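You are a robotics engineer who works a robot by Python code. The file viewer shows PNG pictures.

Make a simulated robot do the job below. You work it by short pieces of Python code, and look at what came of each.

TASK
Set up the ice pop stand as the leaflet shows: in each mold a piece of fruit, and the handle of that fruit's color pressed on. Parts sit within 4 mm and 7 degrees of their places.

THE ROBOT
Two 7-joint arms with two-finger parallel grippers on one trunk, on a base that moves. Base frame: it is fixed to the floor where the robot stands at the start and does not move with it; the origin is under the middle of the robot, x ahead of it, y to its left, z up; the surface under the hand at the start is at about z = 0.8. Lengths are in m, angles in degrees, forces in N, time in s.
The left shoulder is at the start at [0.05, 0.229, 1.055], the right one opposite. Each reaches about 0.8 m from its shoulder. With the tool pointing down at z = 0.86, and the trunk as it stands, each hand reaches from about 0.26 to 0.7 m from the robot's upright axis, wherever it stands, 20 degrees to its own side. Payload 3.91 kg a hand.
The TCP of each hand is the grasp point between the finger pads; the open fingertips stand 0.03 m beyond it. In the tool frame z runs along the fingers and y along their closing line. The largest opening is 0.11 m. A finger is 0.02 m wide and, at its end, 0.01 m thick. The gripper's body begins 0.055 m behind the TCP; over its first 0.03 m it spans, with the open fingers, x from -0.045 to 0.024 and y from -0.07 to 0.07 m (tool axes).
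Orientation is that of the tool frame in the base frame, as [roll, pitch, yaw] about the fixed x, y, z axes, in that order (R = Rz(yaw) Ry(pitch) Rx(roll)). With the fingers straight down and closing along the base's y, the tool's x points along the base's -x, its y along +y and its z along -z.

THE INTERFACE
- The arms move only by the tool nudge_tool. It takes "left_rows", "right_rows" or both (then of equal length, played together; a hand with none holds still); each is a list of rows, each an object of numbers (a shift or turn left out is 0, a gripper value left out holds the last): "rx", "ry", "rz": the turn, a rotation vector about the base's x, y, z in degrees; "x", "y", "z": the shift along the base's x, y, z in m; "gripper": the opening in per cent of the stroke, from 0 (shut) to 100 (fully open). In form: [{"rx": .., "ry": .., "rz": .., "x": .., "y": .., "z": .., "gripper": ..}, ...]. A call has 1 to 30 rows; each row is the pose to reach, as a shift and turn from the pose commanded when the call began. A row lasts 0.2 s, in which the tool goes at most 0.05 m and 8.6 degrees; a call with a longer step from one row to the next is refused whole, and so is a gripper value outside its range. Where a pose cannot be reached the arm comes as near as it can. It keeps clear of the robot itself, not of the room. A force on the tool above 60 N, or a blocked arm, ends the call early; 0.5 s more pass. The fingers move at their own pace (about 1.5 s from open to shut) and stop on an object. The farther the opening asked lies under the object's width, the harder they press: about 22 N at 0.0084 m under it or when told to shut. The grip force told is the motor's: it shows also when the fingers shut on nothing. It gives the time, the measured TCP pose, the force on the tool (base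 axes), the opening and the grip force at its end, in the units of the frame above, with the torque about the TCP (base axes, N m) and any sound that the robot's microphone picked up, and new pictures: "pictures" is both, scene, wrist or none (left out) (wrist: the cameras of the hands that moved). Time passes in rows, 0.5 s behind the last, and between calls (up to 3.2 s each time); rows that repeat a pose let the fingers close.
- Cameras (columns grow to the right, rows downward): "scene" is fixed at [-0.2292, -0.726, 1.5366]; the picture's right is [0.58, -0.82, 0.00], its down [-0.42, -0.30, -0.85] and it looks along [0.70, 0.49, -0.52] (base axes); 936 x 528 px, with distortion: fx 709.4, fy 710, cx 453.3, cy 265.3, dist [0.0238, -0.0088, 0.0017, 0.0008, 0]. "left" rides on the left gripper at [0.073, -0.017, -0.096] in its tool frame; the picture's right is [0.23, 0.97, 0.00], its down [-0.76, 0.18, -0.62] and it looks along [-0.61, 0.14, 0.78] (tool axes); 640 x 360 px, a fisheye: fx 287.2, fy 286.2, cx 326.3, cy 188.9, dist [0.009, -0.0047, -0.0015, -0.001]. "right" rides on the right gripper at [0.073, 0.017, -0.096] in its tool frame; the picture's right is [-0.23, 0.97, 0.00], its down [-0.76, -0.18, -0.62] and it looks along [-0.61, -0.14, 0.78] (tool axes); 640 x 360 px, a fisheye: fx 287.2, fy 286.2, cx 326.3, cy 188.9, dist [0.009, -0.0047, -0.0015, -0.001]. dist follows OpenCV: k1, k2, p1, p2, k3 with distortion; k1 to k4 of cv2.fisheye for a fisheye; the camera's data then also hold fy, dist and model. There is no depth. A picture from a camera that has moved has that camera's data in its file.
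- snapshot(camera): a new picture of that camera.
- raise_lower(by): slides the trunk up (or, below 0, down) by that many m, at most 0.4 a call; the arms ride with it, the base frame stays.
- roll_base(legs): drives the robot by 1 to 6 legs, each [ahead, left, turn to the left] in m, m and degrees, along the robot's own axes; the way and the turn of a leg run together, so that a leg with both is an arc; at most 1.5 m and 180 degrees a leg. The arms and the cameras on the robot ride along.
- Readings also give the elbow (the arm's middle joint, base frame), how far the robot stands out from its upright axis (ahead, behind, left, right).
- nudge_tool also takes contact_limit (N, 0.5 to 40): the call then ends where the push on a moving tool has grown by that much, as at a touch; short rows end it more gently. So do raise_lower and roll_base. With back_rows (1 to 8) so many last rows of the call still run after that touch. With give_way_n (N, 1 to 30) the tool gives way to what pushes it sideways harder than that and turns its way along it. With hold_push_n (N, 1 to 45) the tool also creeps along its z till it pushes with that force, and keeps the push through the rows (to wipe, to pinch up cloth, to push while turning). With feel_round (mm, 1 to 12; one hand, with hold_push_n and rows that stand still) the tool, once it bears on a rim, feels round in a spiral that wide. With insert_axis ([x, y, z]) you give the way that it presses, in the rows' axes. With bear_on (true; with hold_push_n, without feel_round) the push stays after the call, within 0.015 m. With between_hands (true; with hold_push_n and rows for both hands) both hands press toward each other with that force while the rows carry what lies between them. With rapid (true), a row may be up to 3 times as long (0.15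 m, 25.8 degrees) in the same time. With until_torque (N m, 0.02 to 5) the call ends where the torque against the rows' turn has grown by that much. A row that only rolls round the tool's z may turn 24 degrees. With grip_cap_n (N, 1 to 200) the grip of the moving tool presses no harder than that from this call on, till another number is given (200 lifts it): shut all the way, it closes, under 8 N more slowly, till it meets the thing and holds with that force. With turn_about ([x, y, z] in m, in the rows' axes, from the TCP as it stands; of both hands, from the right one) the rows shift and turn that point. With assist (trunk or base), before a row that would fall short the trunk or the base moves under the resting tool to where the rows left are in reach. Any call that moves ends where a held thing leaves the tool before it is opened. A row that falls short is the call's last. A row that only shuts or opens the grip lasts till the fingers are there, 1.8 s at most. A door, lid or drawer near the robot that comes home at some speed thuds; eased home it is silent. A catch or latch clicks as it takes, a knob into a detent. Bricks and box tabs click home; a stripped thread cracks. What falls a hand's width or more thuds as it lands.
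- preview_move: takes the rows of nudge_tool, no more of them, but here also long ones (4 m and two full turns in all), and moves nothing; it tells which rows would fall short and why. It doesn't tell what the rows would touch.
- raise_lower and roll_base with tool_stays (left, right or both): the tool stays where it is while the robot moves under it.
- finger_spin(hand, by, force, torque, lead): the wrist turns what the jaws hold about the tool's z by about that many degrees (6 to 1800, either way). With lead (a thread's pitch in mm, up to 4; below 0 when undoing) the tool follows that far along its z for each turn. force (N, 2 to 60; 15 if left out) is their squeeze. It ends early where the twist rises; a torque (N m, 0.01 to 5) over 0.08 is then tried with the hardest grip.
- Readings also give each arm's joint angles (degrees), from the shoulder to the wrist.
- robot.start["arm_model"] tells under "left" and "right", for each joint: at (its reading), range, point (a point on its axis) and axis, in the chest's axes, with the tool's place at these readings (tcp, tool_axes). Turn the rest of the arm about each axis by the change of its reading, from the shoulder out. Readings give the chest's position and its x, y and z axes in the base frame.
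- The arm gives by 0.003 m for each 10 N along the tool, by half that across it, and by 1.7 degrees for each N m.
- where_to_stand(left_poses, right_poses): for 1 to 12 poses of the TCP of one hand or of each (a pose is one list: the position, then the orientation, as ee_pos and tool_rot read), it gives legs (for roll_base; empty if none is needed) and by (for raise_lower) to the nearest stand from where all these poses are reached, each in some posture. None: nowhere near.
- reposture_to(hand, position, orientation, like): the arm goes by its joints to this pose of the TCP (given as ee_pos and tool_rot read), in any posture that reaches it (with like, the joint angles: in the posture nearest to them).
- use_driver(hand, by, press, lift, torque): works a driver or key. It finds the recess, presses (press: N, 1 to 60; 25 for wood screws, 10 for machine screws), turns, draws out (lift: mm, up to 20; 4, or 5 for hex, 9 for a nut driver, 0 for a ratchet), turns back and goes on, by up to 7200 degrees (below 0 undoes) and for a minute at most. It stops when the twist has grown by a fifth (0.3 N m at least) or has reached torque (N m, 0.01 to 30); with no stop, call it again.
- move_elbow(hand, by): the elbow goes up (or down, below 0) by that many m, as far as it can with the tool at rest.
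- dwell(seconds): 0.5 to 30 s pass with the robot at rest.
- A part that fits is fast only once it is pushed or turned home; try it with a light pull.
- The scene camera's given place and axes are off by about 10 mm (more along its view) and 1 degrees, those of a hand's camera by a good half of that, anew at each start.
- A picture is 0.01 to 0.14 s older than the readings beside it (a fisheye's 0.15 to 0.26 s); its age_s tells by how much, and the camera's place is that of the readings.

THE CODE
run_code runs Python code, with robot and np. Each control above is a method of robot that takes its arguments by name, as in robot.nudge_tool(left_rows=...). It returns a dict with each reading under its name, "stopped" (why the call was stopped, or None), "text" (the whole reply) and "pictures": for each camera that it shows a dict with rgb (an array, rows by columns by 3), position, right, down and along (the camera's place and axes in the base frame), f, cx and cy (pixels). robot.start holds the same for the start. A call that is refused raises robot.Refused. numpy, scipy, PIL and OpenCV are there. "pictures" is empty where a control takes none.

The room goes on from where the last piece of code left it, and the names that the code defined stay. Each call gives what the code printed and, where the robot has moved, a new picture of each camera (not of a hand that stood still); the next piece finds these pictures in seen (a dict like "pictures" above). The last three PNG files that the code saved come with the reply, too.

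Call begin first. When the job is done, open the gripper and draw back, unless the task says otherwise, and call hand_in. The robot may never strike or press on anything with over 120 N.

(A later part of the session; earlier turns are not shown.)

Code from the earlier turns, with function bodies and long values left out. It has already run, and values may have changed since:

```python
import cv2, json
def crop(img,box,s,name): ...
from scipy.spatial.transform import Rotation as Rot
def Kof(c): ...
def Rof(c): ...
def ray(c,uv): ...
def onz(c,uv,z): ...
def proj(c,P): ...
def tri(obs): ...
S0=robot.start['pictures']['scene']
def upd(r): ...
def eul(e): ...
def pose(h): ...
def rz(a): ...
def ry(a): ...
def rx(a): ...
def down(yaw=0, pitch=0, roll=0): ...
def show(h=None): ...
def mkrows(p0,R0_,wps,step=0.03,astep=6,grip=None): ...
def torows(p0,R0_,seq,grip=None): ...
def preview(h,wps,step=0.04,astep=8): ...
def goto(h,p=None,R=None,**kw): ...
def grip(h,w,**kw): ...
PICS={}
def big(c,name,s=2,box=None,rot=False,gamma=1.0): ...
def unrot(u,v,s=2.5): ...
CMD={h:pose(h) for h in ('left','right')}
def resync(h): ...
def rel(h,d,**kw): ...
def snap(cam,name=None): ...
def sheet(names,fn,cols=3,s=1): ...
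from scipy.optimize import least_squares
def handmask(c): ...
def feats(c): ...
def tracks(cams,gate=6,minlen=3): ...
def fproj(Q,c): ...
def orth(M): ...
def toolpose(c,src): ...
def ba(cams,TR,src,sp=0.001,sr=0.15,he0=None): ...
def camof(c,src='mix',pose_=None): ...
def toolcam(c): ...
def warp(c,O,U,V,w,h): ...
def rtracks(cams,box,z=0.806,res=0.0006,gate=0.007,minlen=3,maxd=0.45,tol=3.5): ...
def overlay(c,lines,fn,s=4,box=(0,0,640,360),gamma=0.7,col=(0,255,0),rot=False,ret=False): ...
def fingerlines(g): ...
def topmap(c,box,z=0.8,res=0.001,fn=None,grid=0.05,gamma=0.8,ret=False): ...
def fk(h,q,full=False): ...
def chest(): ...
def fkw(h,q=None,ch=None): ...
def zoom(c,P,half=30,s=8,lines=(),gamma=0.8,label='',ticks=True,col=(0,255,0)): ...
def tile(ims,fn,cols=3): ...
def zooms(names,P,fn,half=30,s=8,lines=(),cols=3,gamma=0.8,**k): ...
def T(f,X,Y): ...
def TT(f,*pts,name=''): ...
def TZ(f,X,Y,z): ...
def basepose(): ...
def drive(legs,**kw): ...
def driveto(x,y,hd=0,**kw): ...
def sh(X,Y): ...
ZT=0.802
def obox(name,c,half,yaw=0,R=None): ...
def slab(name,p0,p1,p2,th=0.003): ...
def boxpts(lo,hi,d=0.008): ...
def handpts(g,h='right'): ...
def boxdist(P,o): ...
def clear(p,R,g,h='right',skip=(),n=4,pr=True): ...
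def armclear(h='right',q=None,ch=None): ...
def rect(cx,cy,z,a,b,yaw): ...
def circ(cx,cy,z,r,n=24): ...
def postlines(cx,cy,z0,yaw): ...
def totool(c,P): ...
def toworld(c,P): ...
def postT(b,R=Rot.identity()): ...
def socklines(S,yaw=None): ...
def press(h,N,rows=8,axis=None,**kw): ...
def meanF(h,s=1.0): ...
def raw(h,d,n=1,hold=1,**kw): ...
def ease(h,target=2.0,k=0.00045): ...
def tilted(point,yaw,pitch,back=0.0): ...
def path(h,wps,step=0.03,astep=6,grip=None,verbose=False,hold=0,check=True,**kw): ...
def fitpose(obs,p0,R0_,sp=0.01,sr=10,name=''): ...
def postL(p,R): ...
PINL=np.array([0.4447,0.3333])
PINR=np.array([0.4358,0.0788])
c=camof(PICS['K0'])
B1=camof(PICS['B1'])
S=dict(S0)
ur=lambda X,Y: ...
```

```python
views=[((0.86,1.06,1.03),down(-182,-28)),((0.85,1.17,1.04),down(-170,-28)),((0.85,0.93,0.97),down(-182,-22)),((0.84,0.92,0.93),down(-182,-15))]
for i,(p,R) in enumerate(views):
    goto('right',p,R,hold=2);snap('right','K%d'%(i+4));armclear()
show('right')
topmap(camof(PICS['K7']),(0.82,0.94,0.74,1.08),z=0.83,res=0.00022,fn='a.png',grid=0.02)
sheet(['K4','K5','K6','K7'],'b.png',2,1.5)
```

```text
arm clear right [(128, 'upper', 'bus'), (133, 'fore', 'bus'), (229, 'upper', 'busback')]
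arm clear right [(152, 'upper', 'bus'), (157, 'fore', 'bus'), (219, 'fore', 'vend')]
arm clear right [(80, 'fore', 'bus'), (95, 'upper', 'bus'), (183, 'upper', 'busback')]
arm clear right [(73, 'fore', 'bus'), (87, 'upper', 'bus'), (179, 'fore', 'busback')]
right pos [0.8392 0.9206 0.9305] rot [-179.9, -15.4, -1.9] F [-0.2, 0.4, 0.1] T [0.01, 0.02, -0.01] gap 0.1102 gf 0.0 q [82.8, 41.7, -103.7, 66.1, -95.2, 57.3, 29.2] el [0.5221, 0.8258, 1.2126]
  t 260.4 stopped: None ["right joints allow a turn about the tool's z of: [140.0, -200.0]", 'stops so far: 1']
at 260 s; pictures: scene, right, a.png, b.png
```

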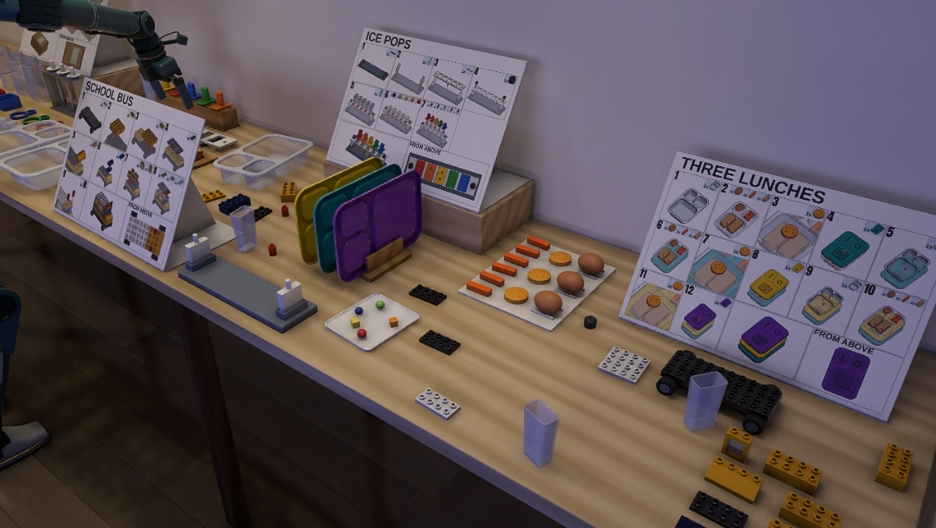

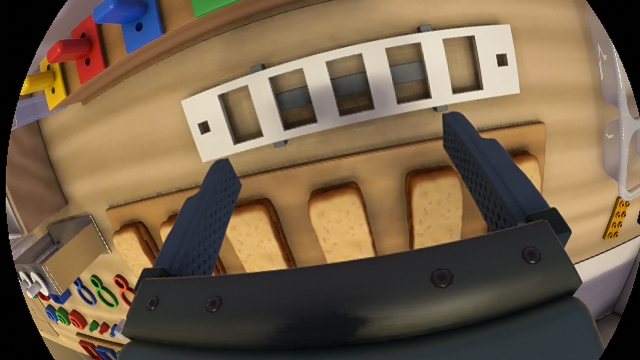

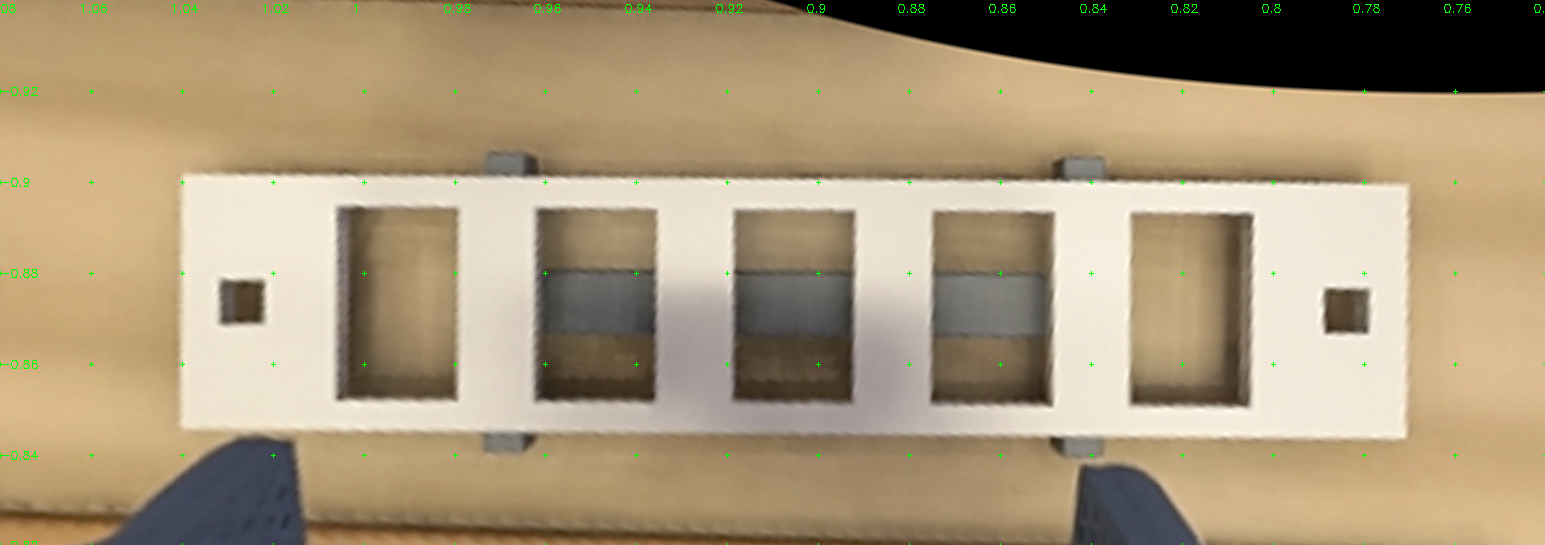

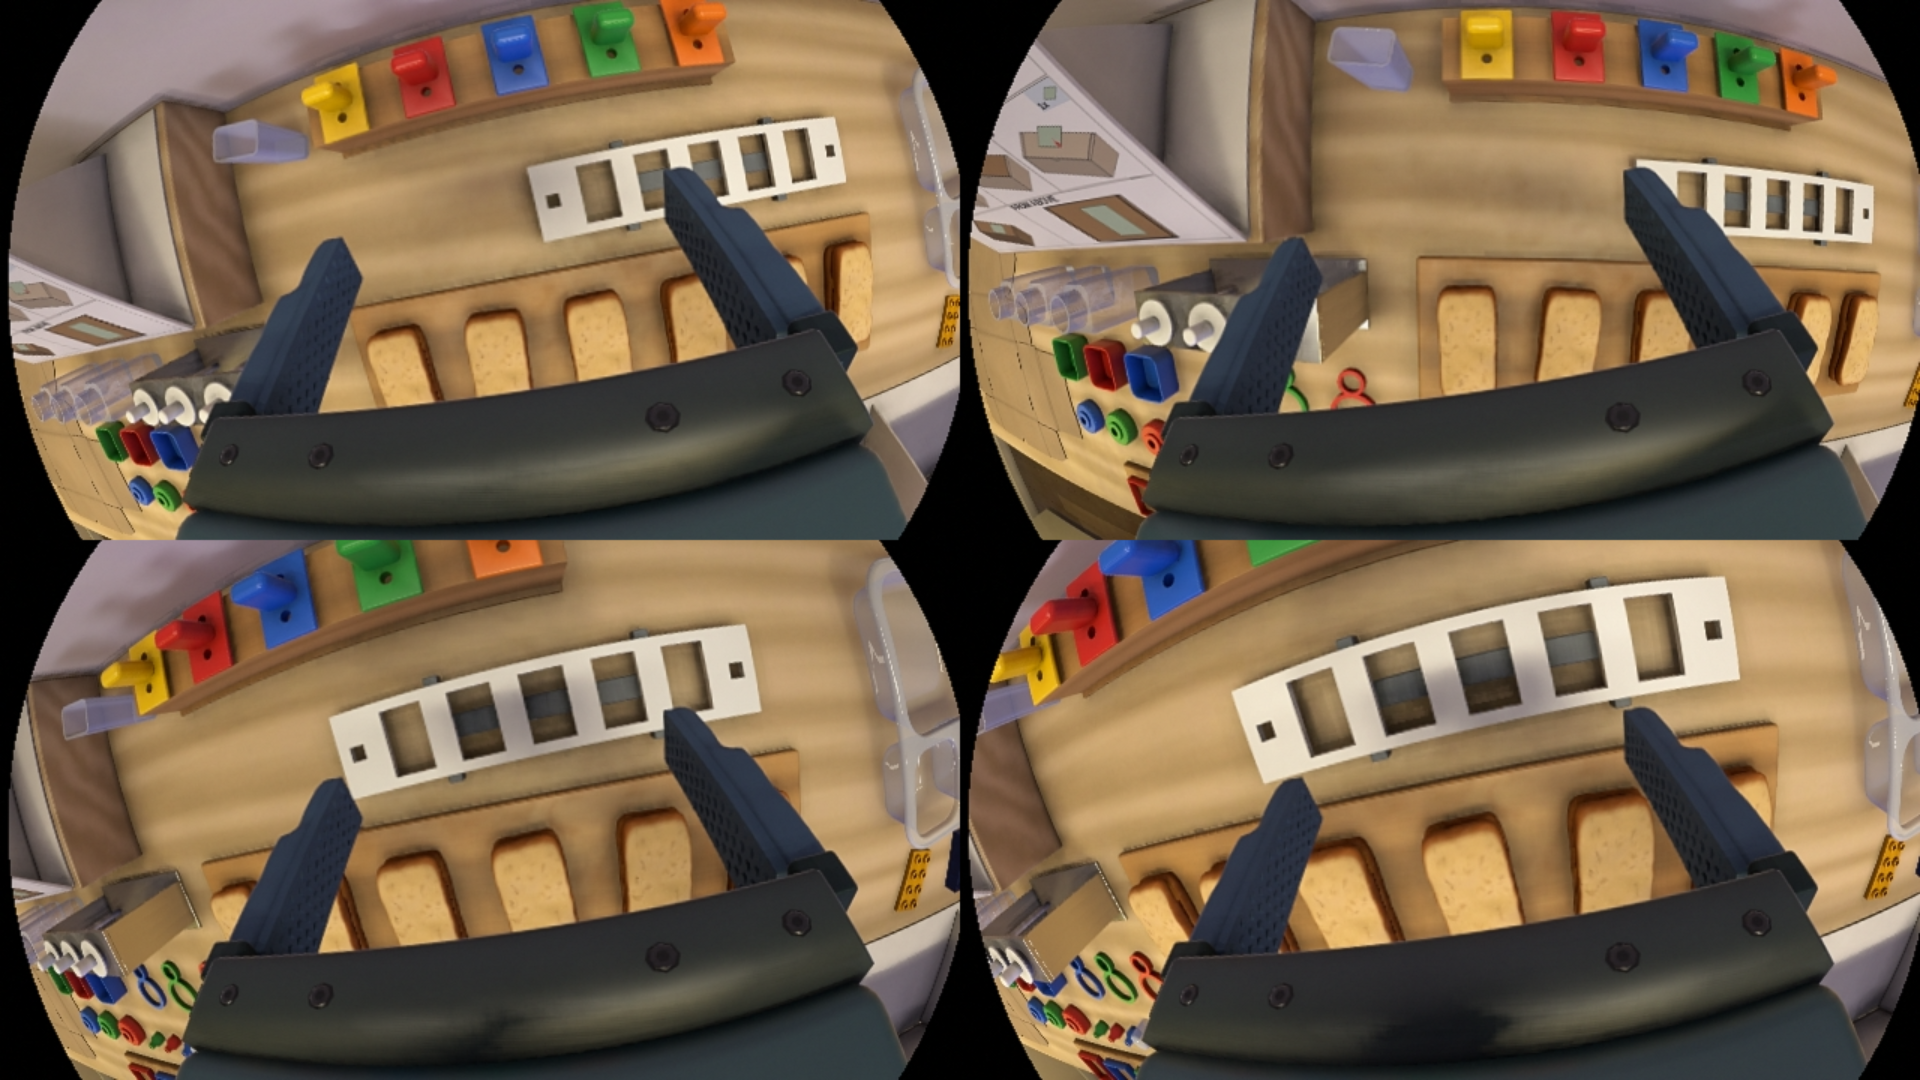

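```python
from scipy.ndimage import map_coordinates,gaussian_filter
def fingermask(c,g=None):
    g=c['gap'] if g is None else g;tc=toolcam(c);m=np.full((360,640),255,np.uint8)
    for s in (1,-1):
        for lo,hi in (((-0.011,g/2-0.0005,0.0),(0.011,g/2+0.013,0.031)),((-0.011,g/2-0.0005,-0.06),(0.011,g/2+0.019,0.011))):
            u=proj(tc,boxpts(lo,hi,0.01)*[1,s,1]).astype(np.float32);cv2.fillConvexPoly(m,cv2.convexHull(u).astype(np.int32),0)
    cv2.fillPoly(m,[np.array([(115,360),(132,272),(330,258),(450,238),(552,214),(590,285),(615,360)],np.int32)],0)
    yy,xx=np.mgrid[:360,:640];m[np.hypot(xx-326.3,yy-188.9)>312]=0
    m[:2]=0;m[-2:]=0
    return cv2.erode(m,np.ones((3,3),np.uint8))
def edgefit(cams,model,x0,sig,chan=None,ranges=(4,2.5,1.5,1.2),posesd=(0.0007,0.1),minc=6,masks=None,pr=True):
    """model(x)->(points Nx3, outward normals Nx3 in the face). The inside is brighter in chan."""
    x0=np.array(x0,float);sig=np.array(sig,float);n=len(cams);k=len(x0)
    G_=[gaussian_filter(chan(c['rgb'].astype(float)) if chan else c['rgb'][...,2].astype(float),0.5) for c in cams]
    M=masks or [fingermask(c) for c in cams]
    def pj(i,P,z):
        d=z[k+6*i:k+6*i+6];c=cams[i];o=c.get('P',c['position'])
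        return proj(c,Rot.from_rotvec(np.radians(d[3:]*posesd[1])).apply(P-o)+o+d[:3]*posesd[0])
    z=np.zeros(k+6*n)
    for rg in ranges:
        P,N=model(x0+z[:k]*sig);data=[]
        for i in range(n):
            u=pj(i,P,z);tg=np.cross(N,FACE(P,N)) ;t=pj(i,P+tg*1e-4,z)-u;t/=np.linalg.norm(t,axis=1)[:,None]
            nn=np.c_[t[:,1],-t[:,0]];nn*=np.sign((nn*(pj(i,P+N*1e-4,z)-u)).sum(1))[:,None]
            ok=(u[:,0]>2)&(u[:,0]<637)&(u[:,1]>2)&(u[:,1]<357);ok[ok]=M[i][u[ok,1].round().astype(int),u[ok,0].round().astype(int)]>0
            s=np.arange(-rg-0.5,rg+0.51,0.1);U=u[:,None]+s[None,:,None]*nn[:,None]
            I=map_coordinates(G_[i],[U[...,1],U[...,0]],order=3,mode='nearest');g=I[:,:-10]-I[:,10:]
            j=g.argmax(1);ok&=(g.max(1)>minc)&(j>0)&(j<g.shape[1]-1)
            data.append((ok,(u+s[j+5][:,None]*nn)[ok],nn[ok]))
        def f(z):
            P,_=model(x0+z[:k]*sig)
            e=np.concatenate([((pj(i,P[ok],z)-m)*nn).sum(1) for i,(ok,m,nn) in enumerate(data) if ok.any()])/0.6
            return np.r_[e/np.sqrt(np.sqrt(1+(e*2)**2)),z]
        s_=least_squares(f,z);z=s_.x
    if pr: print('n',[int(d[0].sum()) for d in data],'med px',round(np.median(np.abs(s_.fun[:-len(z)]))*0.6,3),'x',x0+z[:k]*sig)
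    edgefit.dz=z[k:].reshape(n,6)
    return x0+z[:k]*sig
FN={'n':np.array([0,0,1.])}
def FACE(P,N): return np.tile(FN['n'],(len(P),1))
def rectpts(cx,cy,a,b,d=0.004,inward=False,m=0.0015,na=None,nb=None):
    na=na or max(2,int(round(0.04/d)));nb=nb or max(2,int(round(0.04/d)))
    P=[];N=[]
    for s in (1,-1):
        for t in np.linspace(-1,1,na): P.append((cx+t*(a/2-m),cy+s*b/2,0));N.append((0,s,0))
        for t in np.linspace(-1,1,nb): P.append((cx+s*a/2,cy+t*(b/2-m),0));N.append((s,0,0))
    return np.array(P),np.array(N)*(-1. if inward else 1.)
def rackloc(W,L,ha,hb,pitch,ps,sq):
    parts=[rectpts(0,0,W,L,na=10,nb=40)]+[rectpts(0,i*pitch,ha,hb,inward=True,na=8,nb=5) for i in range(-2,3)]+[rectpts(0,s*ps/2,sq,sq,inward=True,na=3,nb=3,m=0.002) for s in (1,-1)]
    return np.vstack([p for p,_ in parts]),np.vstack([q for _,q in parts])
def rackmodel(x):
    P,N=rackloc(*x[4:]);R=rz(x[3]);return R.apply(P)+x[:3],R.apply(N)
c=camof(PICS['K7']);pa=onz(c,proj(c,[0.8737,1.0267,0.83]),0.82);pb=onz(c,proj(c,[0.8716,0.7838,0.83]),0.82);print(pa,pb)
x0=np.r_[(pa+pb)/2,-0.5,0.058,0.282,0.044,0.0275,0.0455,0.254,0.0098]
XR=edgefit([camof(PICS[k]) for k in ('K3','K4','K5','K6','K7')],rackmodel,x0,[.003,.003,.004,1,.002,.004,.002,.002,.001,.004,.001]);print(edgefit.dz.round(1))
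def racklines(d):
    W,L,ha,hb,pitch,ps,sq=d
    return [rect(0,0,0,W,L,0)]+[rect(0,i*pitch,0,ha,hb,0) for i in range(-2,3)]+[rect(0,s*ps/2,0,sq,sq,0) for s in (1,-1)]
Lr=[rz(XR[3]).apply(l)+XR[:3] for l in racklines(XR[4:])]
zooms(['K2','K1','K5'],XR[:3]+[0,0.04,0],'a.png',half=(60,26),s=11,cols=1,lines=Lr[:1],gamma=0.8)
zooms(['K7'],XR[:3],'b.png',half=(175,75),s=4,cols=1,lines=Lr)
```

```text
[0.8732 1.0325 0.82  ] [0.871  0.7781 0.82  ]
n [254, 220, 190, 237, 249] med px 0.098 x [ 0.8724  0.9061  0.8205 -0.4846  0.0587  0.2822  0.0444  0.0279  0.0457  0.2543  0.0101]
[[ 0.   0.1  0.7 -0.3 -0.1 -0.1]
 [ 0.1 -0.4  0.4 -0.4 -0.1 -0.3]
 [ 0.4  0.  -0.4  0.6 -0.2  0.2]
 [-0.1  1.2 -0.2  0.4  0.   0.3]
 [-0.4 -0.8 -0.5 -0.4  0.1  0.2]]
at 260 s; pictures: a.png, b.png
```

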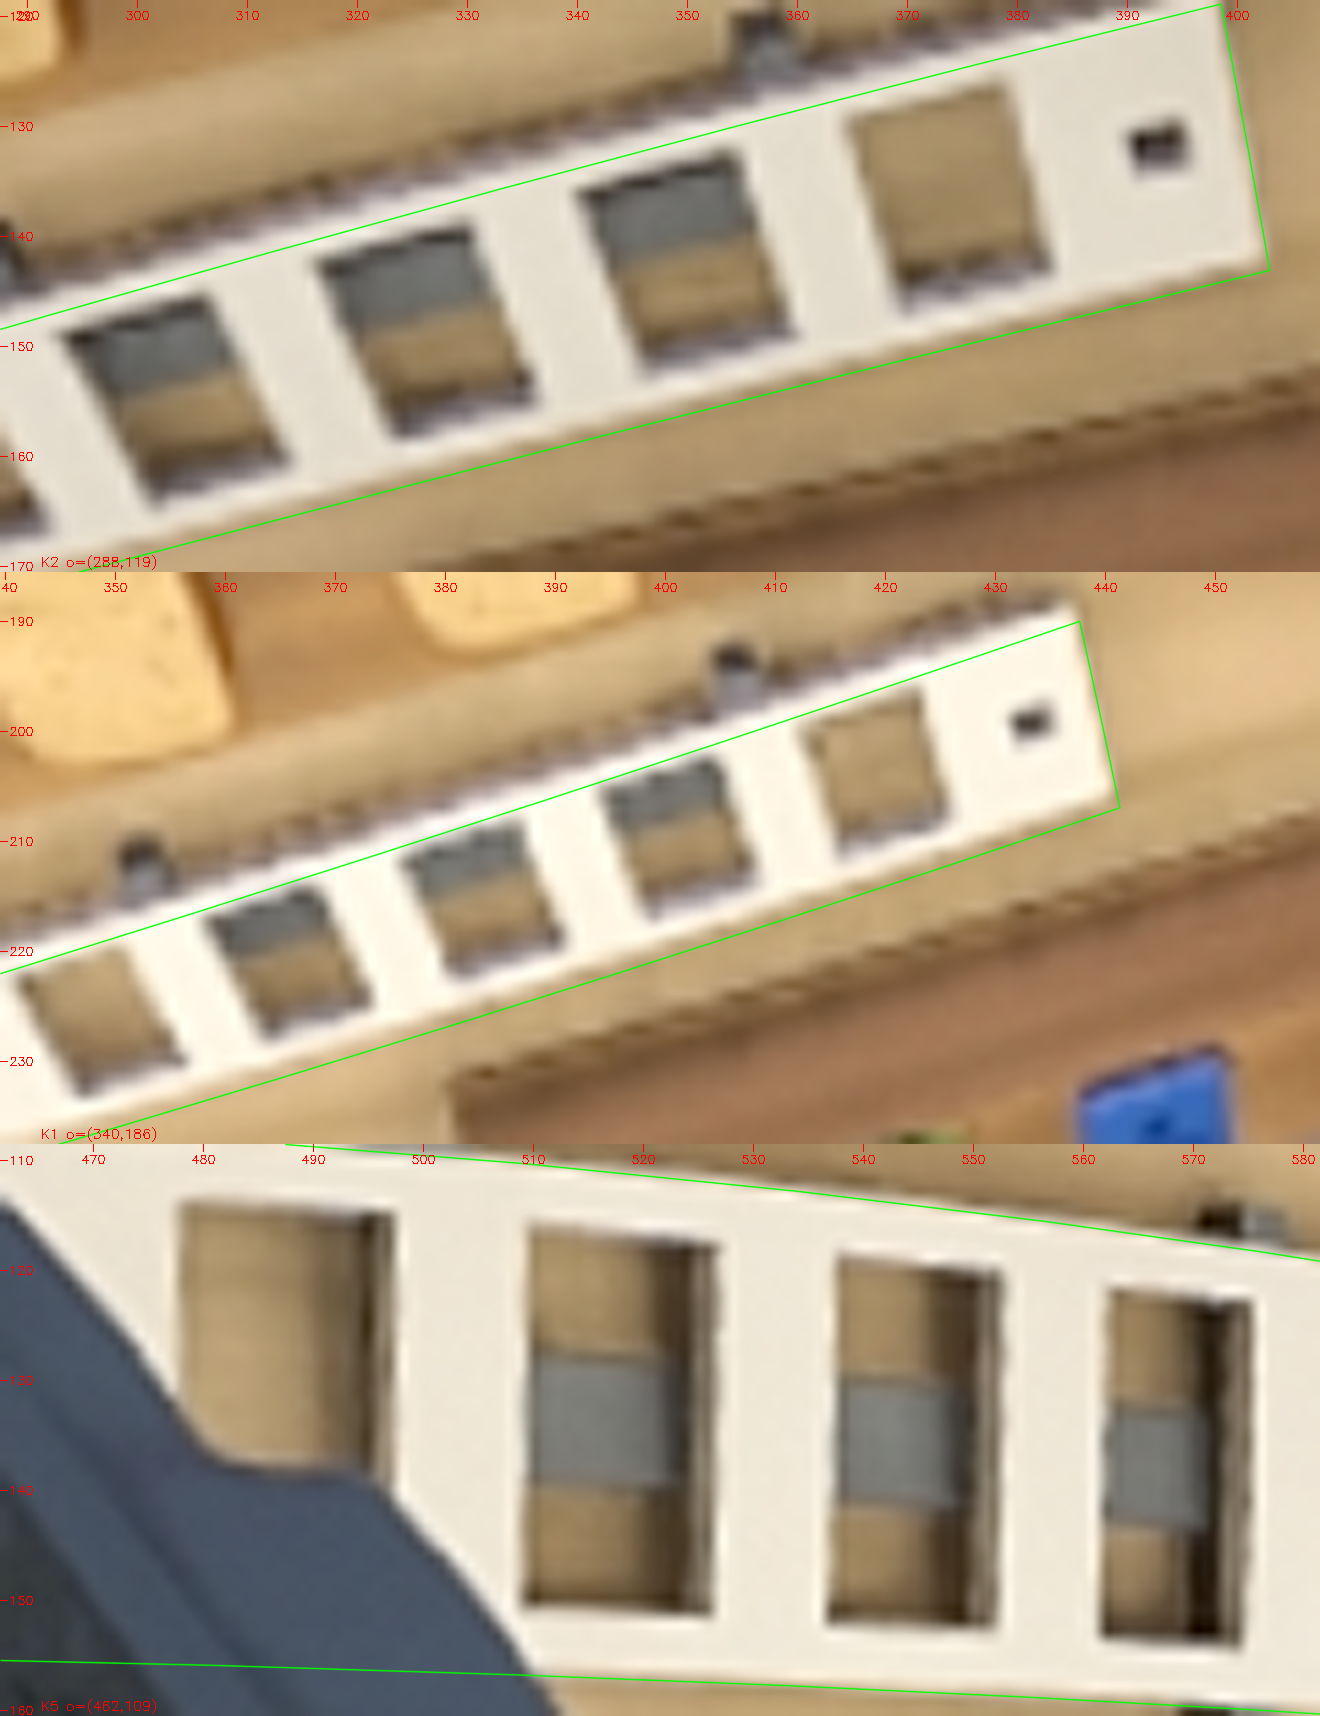

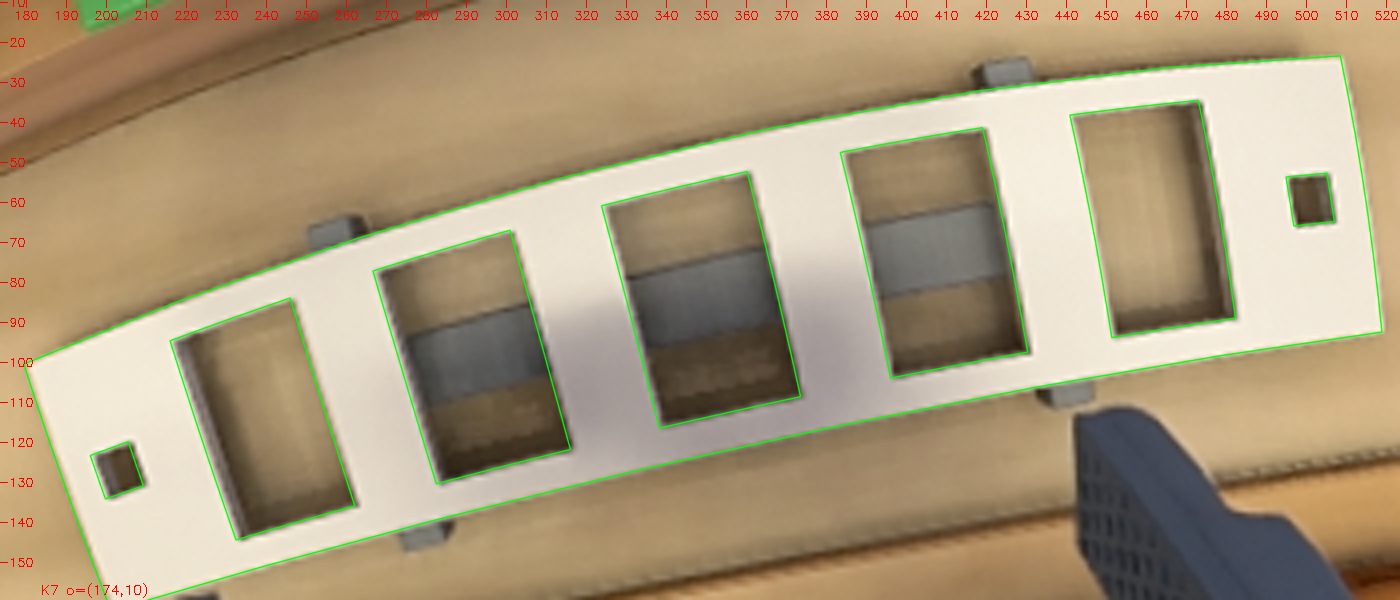

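```python
RD=XR[4:].copy()
def tipat(point,R): return np.array(point)-R.apply([0,0,0.03])
Rk=down(XR[3]-180,-15)
pk=tipat(np.r_[XR[:2],0.8135],Rk);print(pk)
r=upd(robot.move_elbow(hand='right',by=0.04));show('right');armclear()
goto('right',pk+[0,0,0.03],Rk,grip=73/1.1,hold=3,step=0.015);show('right');armclear()
c=camof(snap('right','K8'));print(c['P']-CMD['right'][0])
def rackpose(x):
    P,N=rackloc(*RD);R=Rot.from_euler('xyz',x[3:6],degrees=True);return R.apply(P)+x[:3],R.apply(N)
xk=edgefit([c],rackpose,np.r_[XR[:3],0,0,XR[3]],[.003,.003,.003,.1,.1,1],posesd=(1e-6,1e-4))
```

```text
[0.8647 0.9062 0.8425]
right pos [0.8393 0.9204 0.9308] rot [180.0, -15.4, -1.9] F [-0.2, -0.5, -0.4] T [-0.01, 0.02, -0.01] gap 0.1102 gf 0.1 q [84.5, 41.3, -107.2, 66.0, -93.1, 55.7, 29.4] el [0.524, 0.8267, 1.2172]
  t 261.2 stopped: None ['stops so far: 1']
arm clear right [(79, 'fore', 'bus'), (94, 'upper', 'bus'), (185, 'fore', 'busback')]
right pos [0.8646 0.9078 0.8728] rot [179.9, -14.8, -0.4] F [0.6, -0.9, -0.2] T [0.0, -0.05, 0.0] gap 0.0732 gf 0.0 q [75.6, 32.5, -104.0, 45.5, -87.5, 51.7, 14.9] el [0.5458, 0.8668, 1.1762]
  t 262.9 stopped: None ["right joints allow a turn about the tool's z of: [150.0, -180.0]", 'stops so far: 1']
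arm clear right [(58, 'fore', 'bus'), (63, 'upper', 'bus'), (164, 'fore', 'busback')]
[0.0002 0.0009 0.0006]
n [215] med px 0.1 x [ 0.8725  0.9058  0.8203 -0.0284 -0.0077 -0.5692]
at 263 s; pictures: scene, right
```

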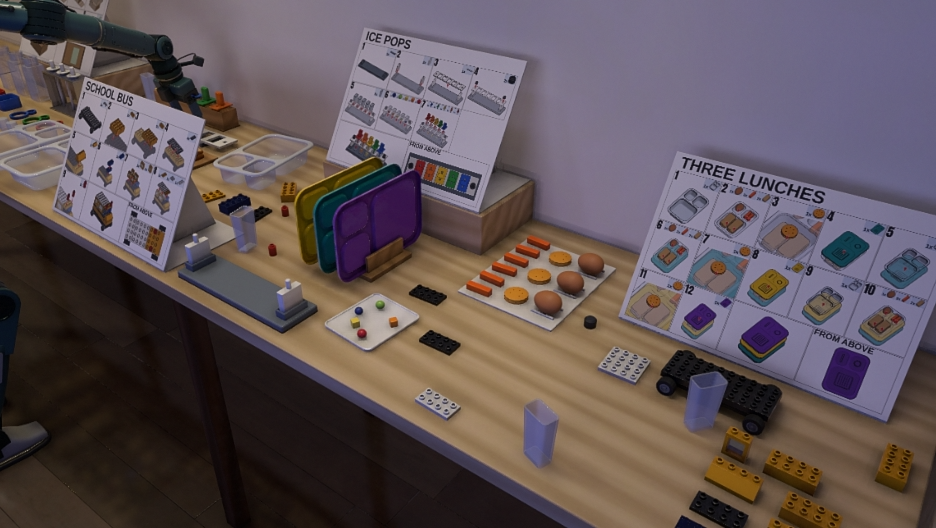

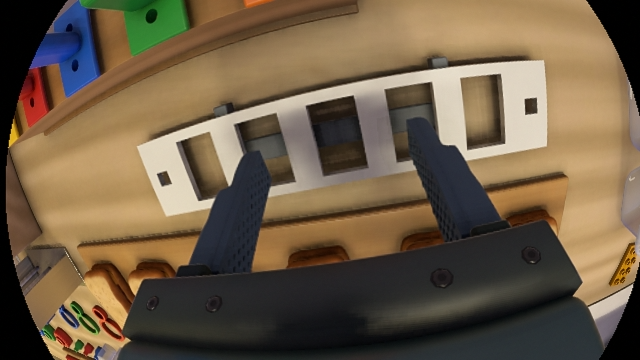

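```python
r=goto('right',pk+[0,-0.0006,-0.0006],step=0.003,contact_limit=3,hold=2,verbose=True);armclear()
c=camof(snap('right','K9'));print('tip',toworld(c,[0,0.0007,0.03]))
xk=edgefit([c],rackpose,np.r_[XR[:3],0,0,XR[3]],[.003,.003,.003,.1,.1,1],posesd=(1e-6,1e-4))
zooms(['K9'],(335,150),'a.png',half=(120,60),s=6,cols=1)
```

```text
right pos [0.8647 0.9062 0.8419] rot [179.9, -14.8, -0.4] F [0.1, -0.4, -1.1] T [-0.02, 0.0, 0.02] gap 0.0732 gf 0.0 q [71.7, 29.5, -103.0, 39.4, -86.4, 49.2, 11.6] el [0.5451, 0.882, 1.1541]
  t 265.7 stopped: None ["right joints allow a turn about the tool's z of: [160.0, -180.0]", 'stops so far: 1']
  err mm [-0.  -0.6 -0. ] deg 0.23
arm clear right [(52, 'fore', 'bus'), (56, 'upper', 'bus'), (155, 'fore', 'busback')]
tip [0.8719 0.9054 0.813 ]
n [216] med px 0.105 x [ 0.8733  0.9056  0.8196  0.0038  0.0006 -0.4926]
at 266 s; pictures: scene, right, a.png
```

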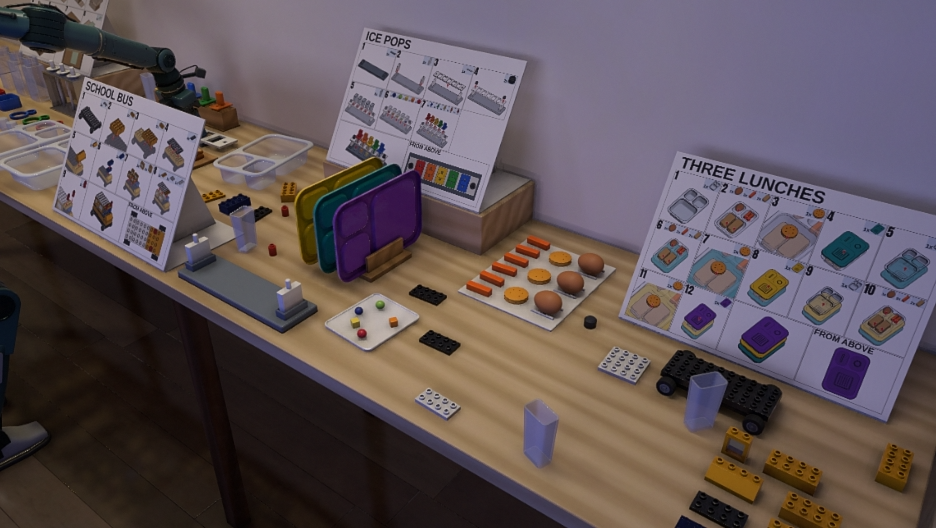

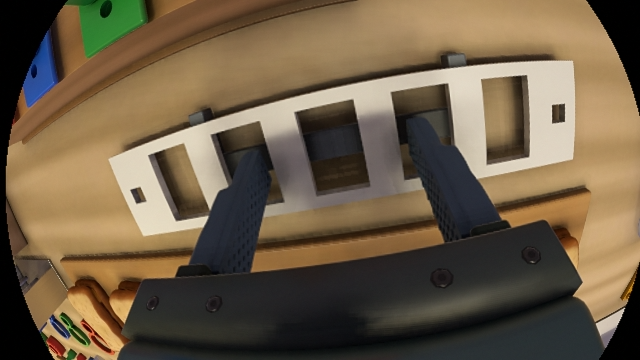

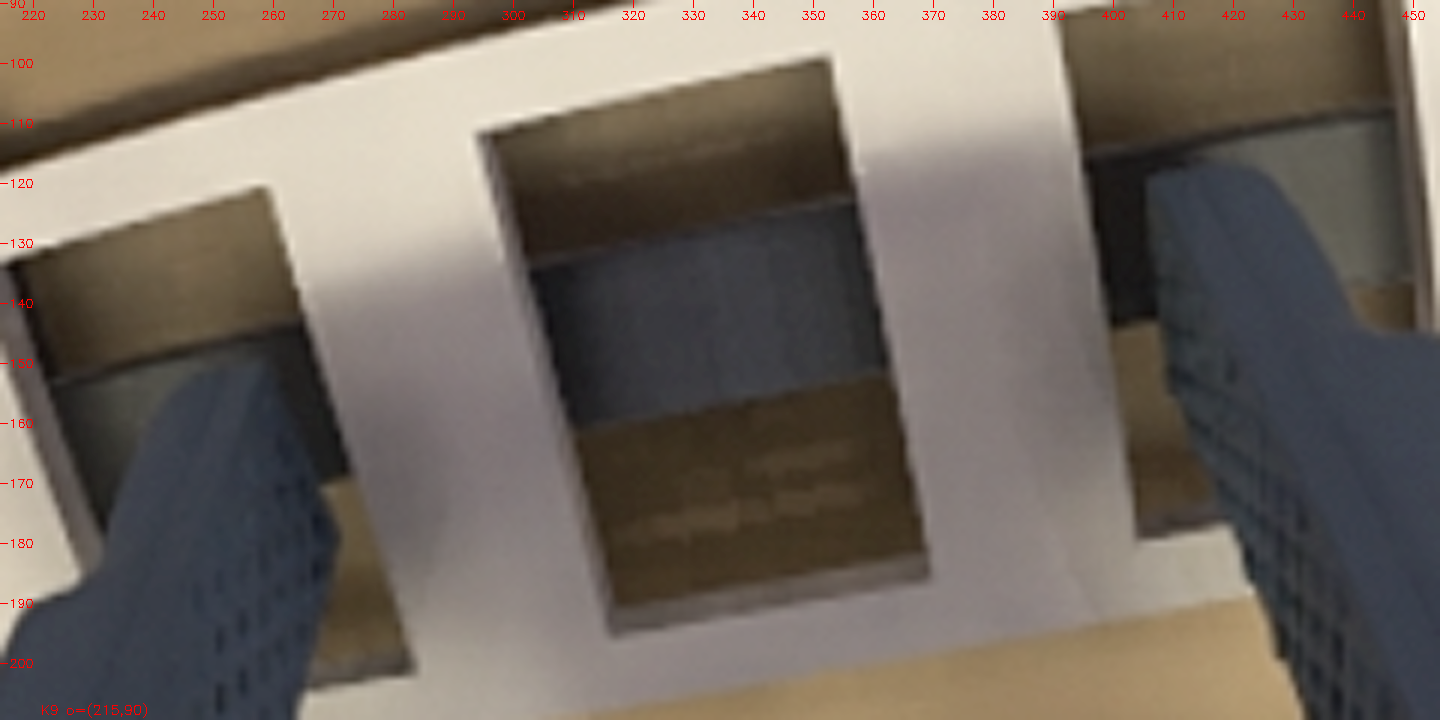

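```python
rel('right',(0.001,0,0))
r=rel('right',(0,0,-0.005),step=0.001,contact_limit=2.5,verbose=True)
f=meanF('right')
if r['stopped']: rel('right',(0,0,0.0012))
elif f[2]>1: rel('right',(0,0,0.0012+f[2]*0.0005))
meanF('right')
c=camof(snap('right','K10'));print('tip',toworld(c,[0,0.0007,0.03]))
xk=edgefit([c],rackpose,np.r_[XR[:3],0,0,XR[3]],[.003,.003,.003,.1,.1,1],posesd=(1e-6,1e-4))
grip('right',0.0)
rel('right',(0,0,0.015),step=0.004,hold=2,verbose=True);meanF('right')
c=camof(snap('right','K11'))
xk=edgefit([c],rackpose,np.r_[XR[:2],XR[2]+0.015,0,0,XR[3]],[.003,.003,.003,3,3,1],posesd=(1e-6,1e-4))
```

```text
right pos [0.8655 0.9041 0.8367] rot [179.9, -14.8, -0.4] F [0.5, -1.0, 0.0] T [0.03, 0.02, 0.0] gap 0.0732 gf 0.2 q [70.8, 27.9, -102.3, 36.3, -85.6, 49.1, 9.7] el [0.5453, 0.8887, 1.1498]
  t 268.0 stopped: None ["right joints allow a turn about the tool's z of: [160.0, -180.0]", 'stops so far: 1']
  err mm [0.2 1.5 0.2] deg 0.23
meanF [-0.18 -0.21  0.19] pos [0.8654, 0.9039, 0.8367]
meanF [-0.25  0.27 -0.03] pos [0.8655, 0.904, 0.8367]
tip [0.8729 0.9044 0.8079]
n [213] med px 0.106 x [ 0.8715  0.9044  0.8197 -0.0118  0.005  -0.4772]
right pos [0.8655 0.904  0.8367] rot [179.9, -14.8, -0.4] F [0.3, 0.1, -0.1] T [-0.02, 0.0, -0.01] gap 0.0628 gf 22.0 q [70.8, 28.0, -102.3, 36.3, -85.6, 49.1, 9.7] el [0.5453, 0.8887, 1.1498]
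  t 271.0 stopped: None ["right joints allow a turn about the tool's z of: [160.0, -180.0]", 'stops so far: 1']
right pos [0.8659 0.9055 0.851 ] rot [179.8, -14.8, -0.4] F [0.4, -0.3, -0.4] T [0.02, -0.03, 0.01] gap 0.0628 gf 21.5 q [72.8, 30.0, -103.0, 40.5, -86.7, 50.1, 12.2] el [0.5445, 0.8798, 1.1608]
  t 272.3 stopped: None ["right joints allow a turn about the tool's z of: [160.0, -180.0]", 'stops so far: 1']
  err mm [-0.2  0.1  0.9] deg 0.28
meanF [ 0.21  0.08 -0.74] pos [0.8659, 0.9057, 0.8508]
n [201] med px 0.12 x [ 0.8718  0.9062  0.8339 -0.0619  0.0859 -0.4686]
at 273 s; pictures: scene, right
```

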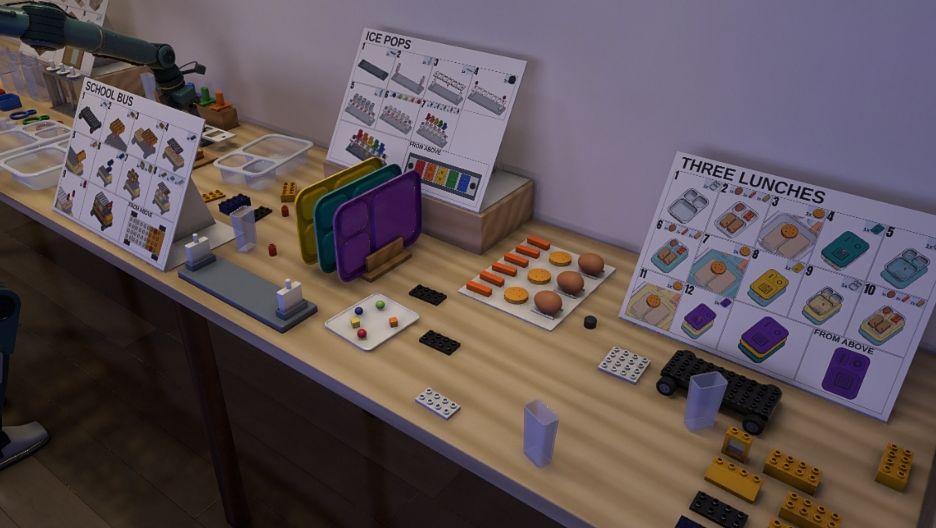

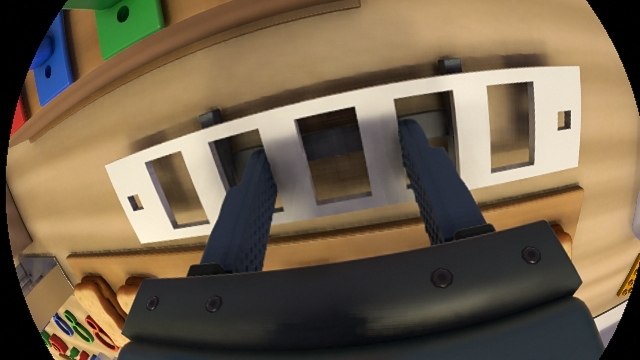

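```python
rk_p=totool(c,xk[:3]);rk_R=c['R'].inv()*eul(xk[3:6]);print(rk_p)
path('right',[((0.86,0.91,0.92),None),((0.80,0.95,1.05),None),((0.66,1.0,1.18),None)],step=0.02)
driveto(0.03,1.25,0)
driveto(0.03,0.45,0)
c=camof(snap('right','K12'));show('right')
def rackinhand(c):
    x0=np.r_[toworld(c,rk_p),(c['R']*rk_R).as_euler('xyz',degrees=True)]
    x=edgefit([c],rackpose,x0,[.002,.002,.002,2,3,1],posesd=(1e-6,1e-4));print('change',(x-x0)*[1000,1000,1000,1,1,1]);return x
xk=rackinhand(c)
```

```text
[0.0017 0.0005 0.0182]
base [0.0296 1.2541 0.4   ] out [0.494, 0.295, 0.691, 0.552] chest [0.0318, 1.2508, 1.2489] stopped None ['stops so far: 1']
base [0.0339 0.4585 0.7   ] out [0.495, 0.295, 0.691, 0.551] chest [0.0374, 0.4572, 1.2498] stopped None ['stops so far: 1']
right pos [0.4653 0.2201 1.1819] rot [-180.0, -15.0, 1.2] F [-0.1, 0.0, -0.5] T [0.04, -0.02, 0.03] gap 0.0628 gf 22.1 q [116.2, 60.2, -97.9, 118.1, -84.2, 89.1, 57.1] el [0.2462, -0.0272, 1.3217]
  t 287.9 stopped: None ['stops so far: 1']
n [197] med px 0.171 x [ 0.4718  0.2202  1.1655 -0.0362 -0.0497  1.1688]
change [-0.0123  0.0054  0.0132  0.0142  0.0179 -0.0069]
at 288 s; pictures: scene, right, left
```

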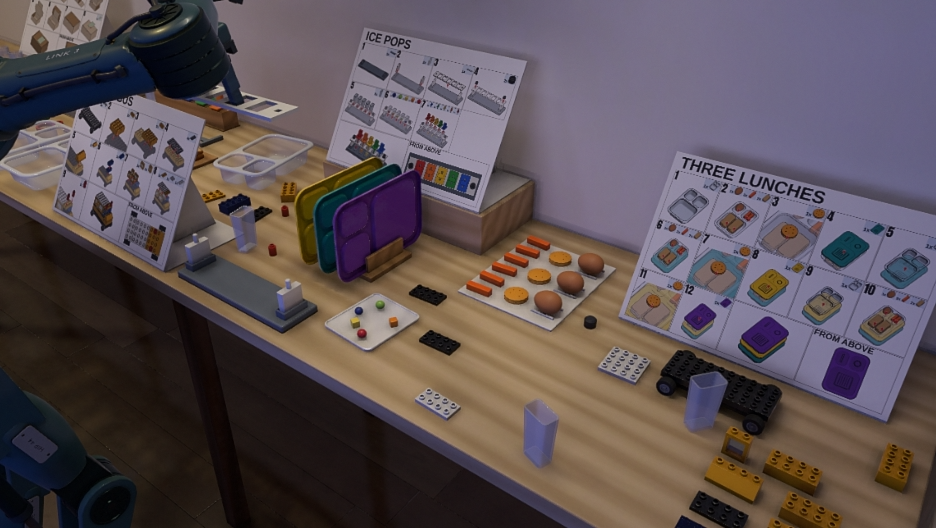

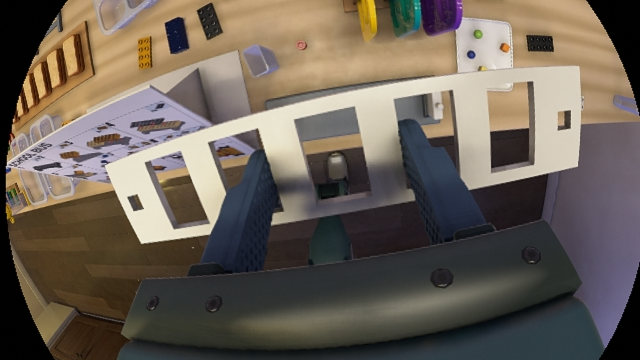

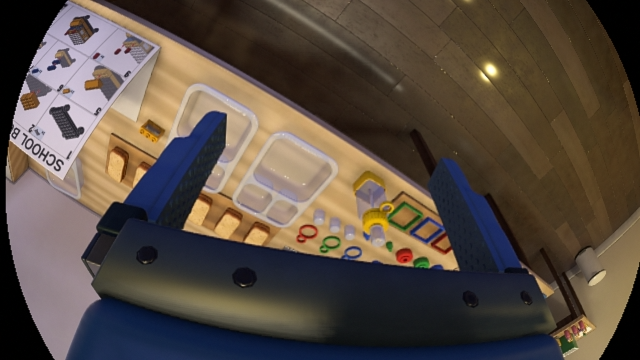

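```python
RC=(PINL+PINR)/2;RY=np.degrees(np.arctan2(-(PINL-PINR)[0],(PINL-PINR)[1]));print(RC,RY,np.linalg.norm(PINL-PINR))
Rr=rz(RY)*rk_R.inv()
def racktcp(xy,z): return np.r_[xy,z]-Rr.apply(rk_p)
clear(racktcp(RC,0.872),Rr,0.075)
path('right',[(racktcp(RC+[-0.045,0],1.05),Rr),(racktcp(RC+[-0.045,0],0.90),Rr)],step=0.02,hold=3)
c=camof(snap('right','L2'));show('right');armclear()
xk=rackinhand(c)
zooms(['L2'],np.r_[PINL,0.875],'a.png',half=30,s=10,cols=1,lines=[circ(*PINL,0.882,0.0028)])
zooms(['L2'],np.r_[PINR,0.875],'b.png',half=30,s=10,cols=1,lines=[circ(*PINR,0.882,0.0028)])
```

```text
[0.4403 0.206 ] -2.002847615495092 0.25465557131152655
clear mm [(44, 'camera', 'lids'), (56, 'finger', 'table'), (66, 'finger', 'postL'), (67, 'finger', 'postR')]
right pos [0.3909 0.2043 0.9168] rot [179.7, -14.9, -1.7] F [0.1, -0.5, -0.3] T [0.05, -0.01, 0.02] gap 0.0628 gf 22.1 q [87.1, 65.6, -120.4, 130.4, -129.8, 63.1, 79.8] el [0.2376, -0.0454, 1.2265]
  t 291.5 stopped: None ["right joints allow a turn about the tool's z of: [100.0, -260.0]", 'stops so far: 1']
arm clear right [(195, 'fore', 'lids'), (199, 'fore', 'bus'), (204, 'fore', 'postR')]
n [206] med px 0.179 x [ 0.3971  0.2038  0.9    -0.2921  0.0423 -1.853 ]
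change [ 0.016   0.0243  0.0103 -0.0083  0.0344 -0.0175]
at 292 s; pictures: scene, right, a.png, b.png
```

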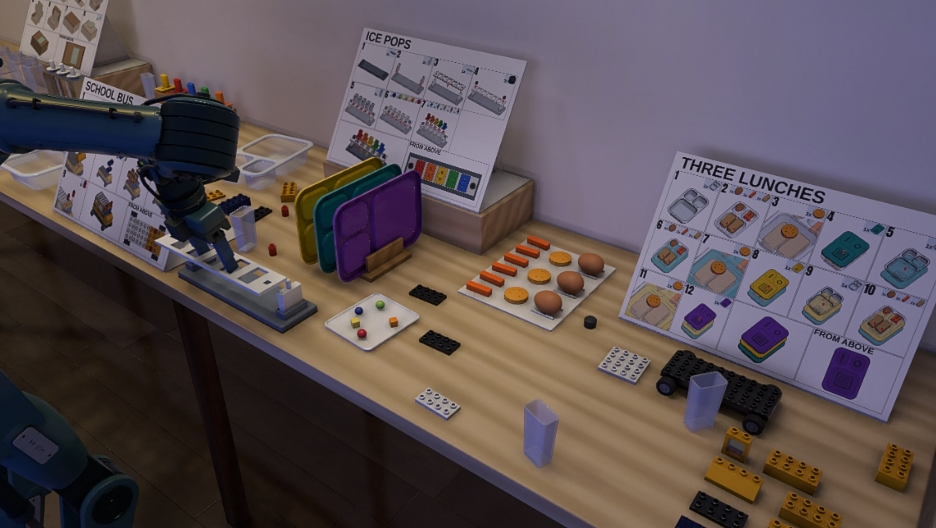

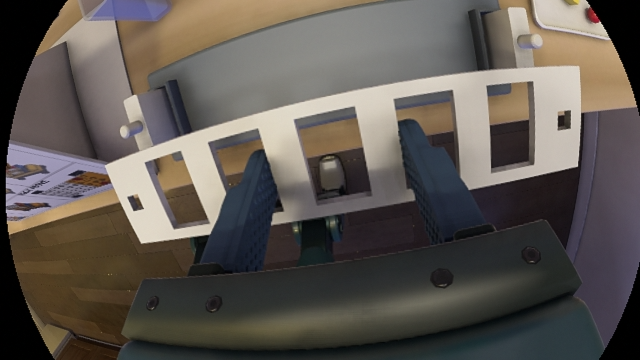

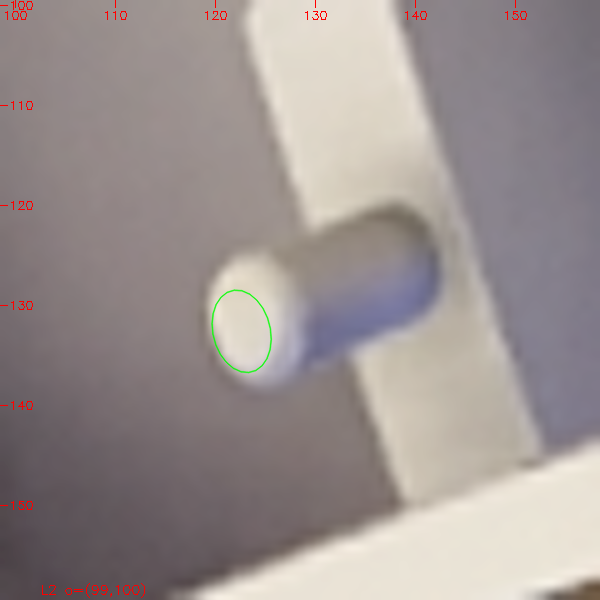

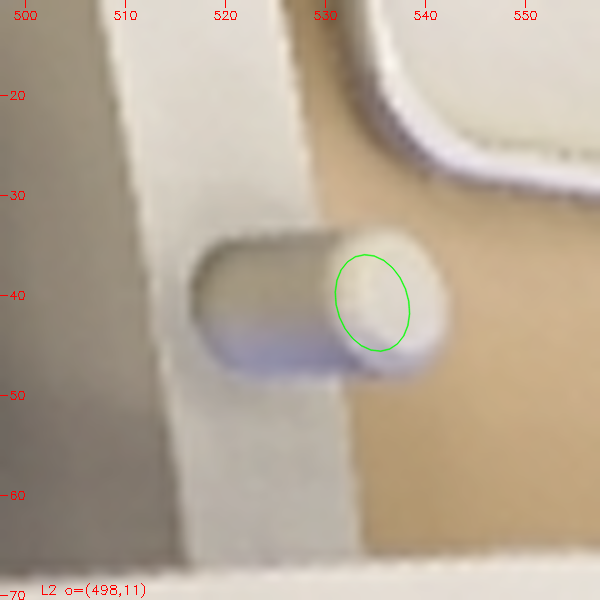

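```python
for z in (0.882,0.8825,0.883):
    a=TZ('a',244,324,z);b=TZ('b',403,298,z);print(a,b,np.linalg.norm(a-b),np.degrees(np.arctan2(-(a-b)[0],(a-b)[1])))
a=TZ('a',244,324,0.8825);b=TZ('b',403,298,0.8825)
yaw=np.degrees(np.arctan2(-(a-b)[0],(a-b)[1]));ctr=(a+b)/2
dR=rz(yaw)*eul(xk[3:6]).inv()
p,R=CMD['right'];Rn=dR*R
pn=p+(np.r_[ctr[:2],0.8915]-xk[:3])-(Rn.apply(rk_p)-R.apply(rk_p));print(pn-p,dR.as_rotvec(degrees=True))
path('right',[(np.r_[pn[:2],p[2]],Rn),(pn,Rn)],step=0.01,hold=3)
c=camof(snap('right','L3'));show('right');xk=rackinhand(c)
def pinl(P): return [circ(*P[:2],0.8825,0.0028),circ(*P[:2],0.881,0.0041)]
zooms(['L3'],a,'a.png',half=30,s=10,cols=1,lines=pinl(a))
zooms(['L3'],b,'b.png',half=30,s=10,cols=1,lines=pinl(b))
```

```text
[0.445  0.3328 0.882 ] [0.436  0.0764 0.882 ] 0.2565732750703455 -2.0210642274860846
[0.445  0.3323 0.8825] [0.436  0.0768 0.8825] 0.255692035321152 -2.0210642274860753
[0.445  0.3318 0.883 ] [0.436  0.0771 0.883 ] 0.2548107955719582 -2.02106422748608
[ 0.0433  0.0006 -0.0085] [ 0.2905 -0.0521 -0.1682]
right pos [0.4333 0.2055 0.9091] rot [-179.7, -14.9, -2.4] F [0.9, -0.6, -0.7] T [0.0, -0.01, -0.01] gap 0.0628 gf 21.9 q [86.2, 61.4, -117.8, 121.5, -125.0, 60.0, 75.5] el [0.2572, -0.0322, 1.2254]
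  t 293.4 stopped: None ["right joints allow a turn about the tool's z of: [100.0, -260.0]", 'stops so far: 1']
n [206] med px 0.176 x [ 0.439   0.2046  0.8915  0.3606  0.0417 -2.3819]
change [ 0.0186  0.0246  0.0012 -0.0066  0.0123 -0.0137]
at 293 s; pictures: scene, right, a.png, b.png
```

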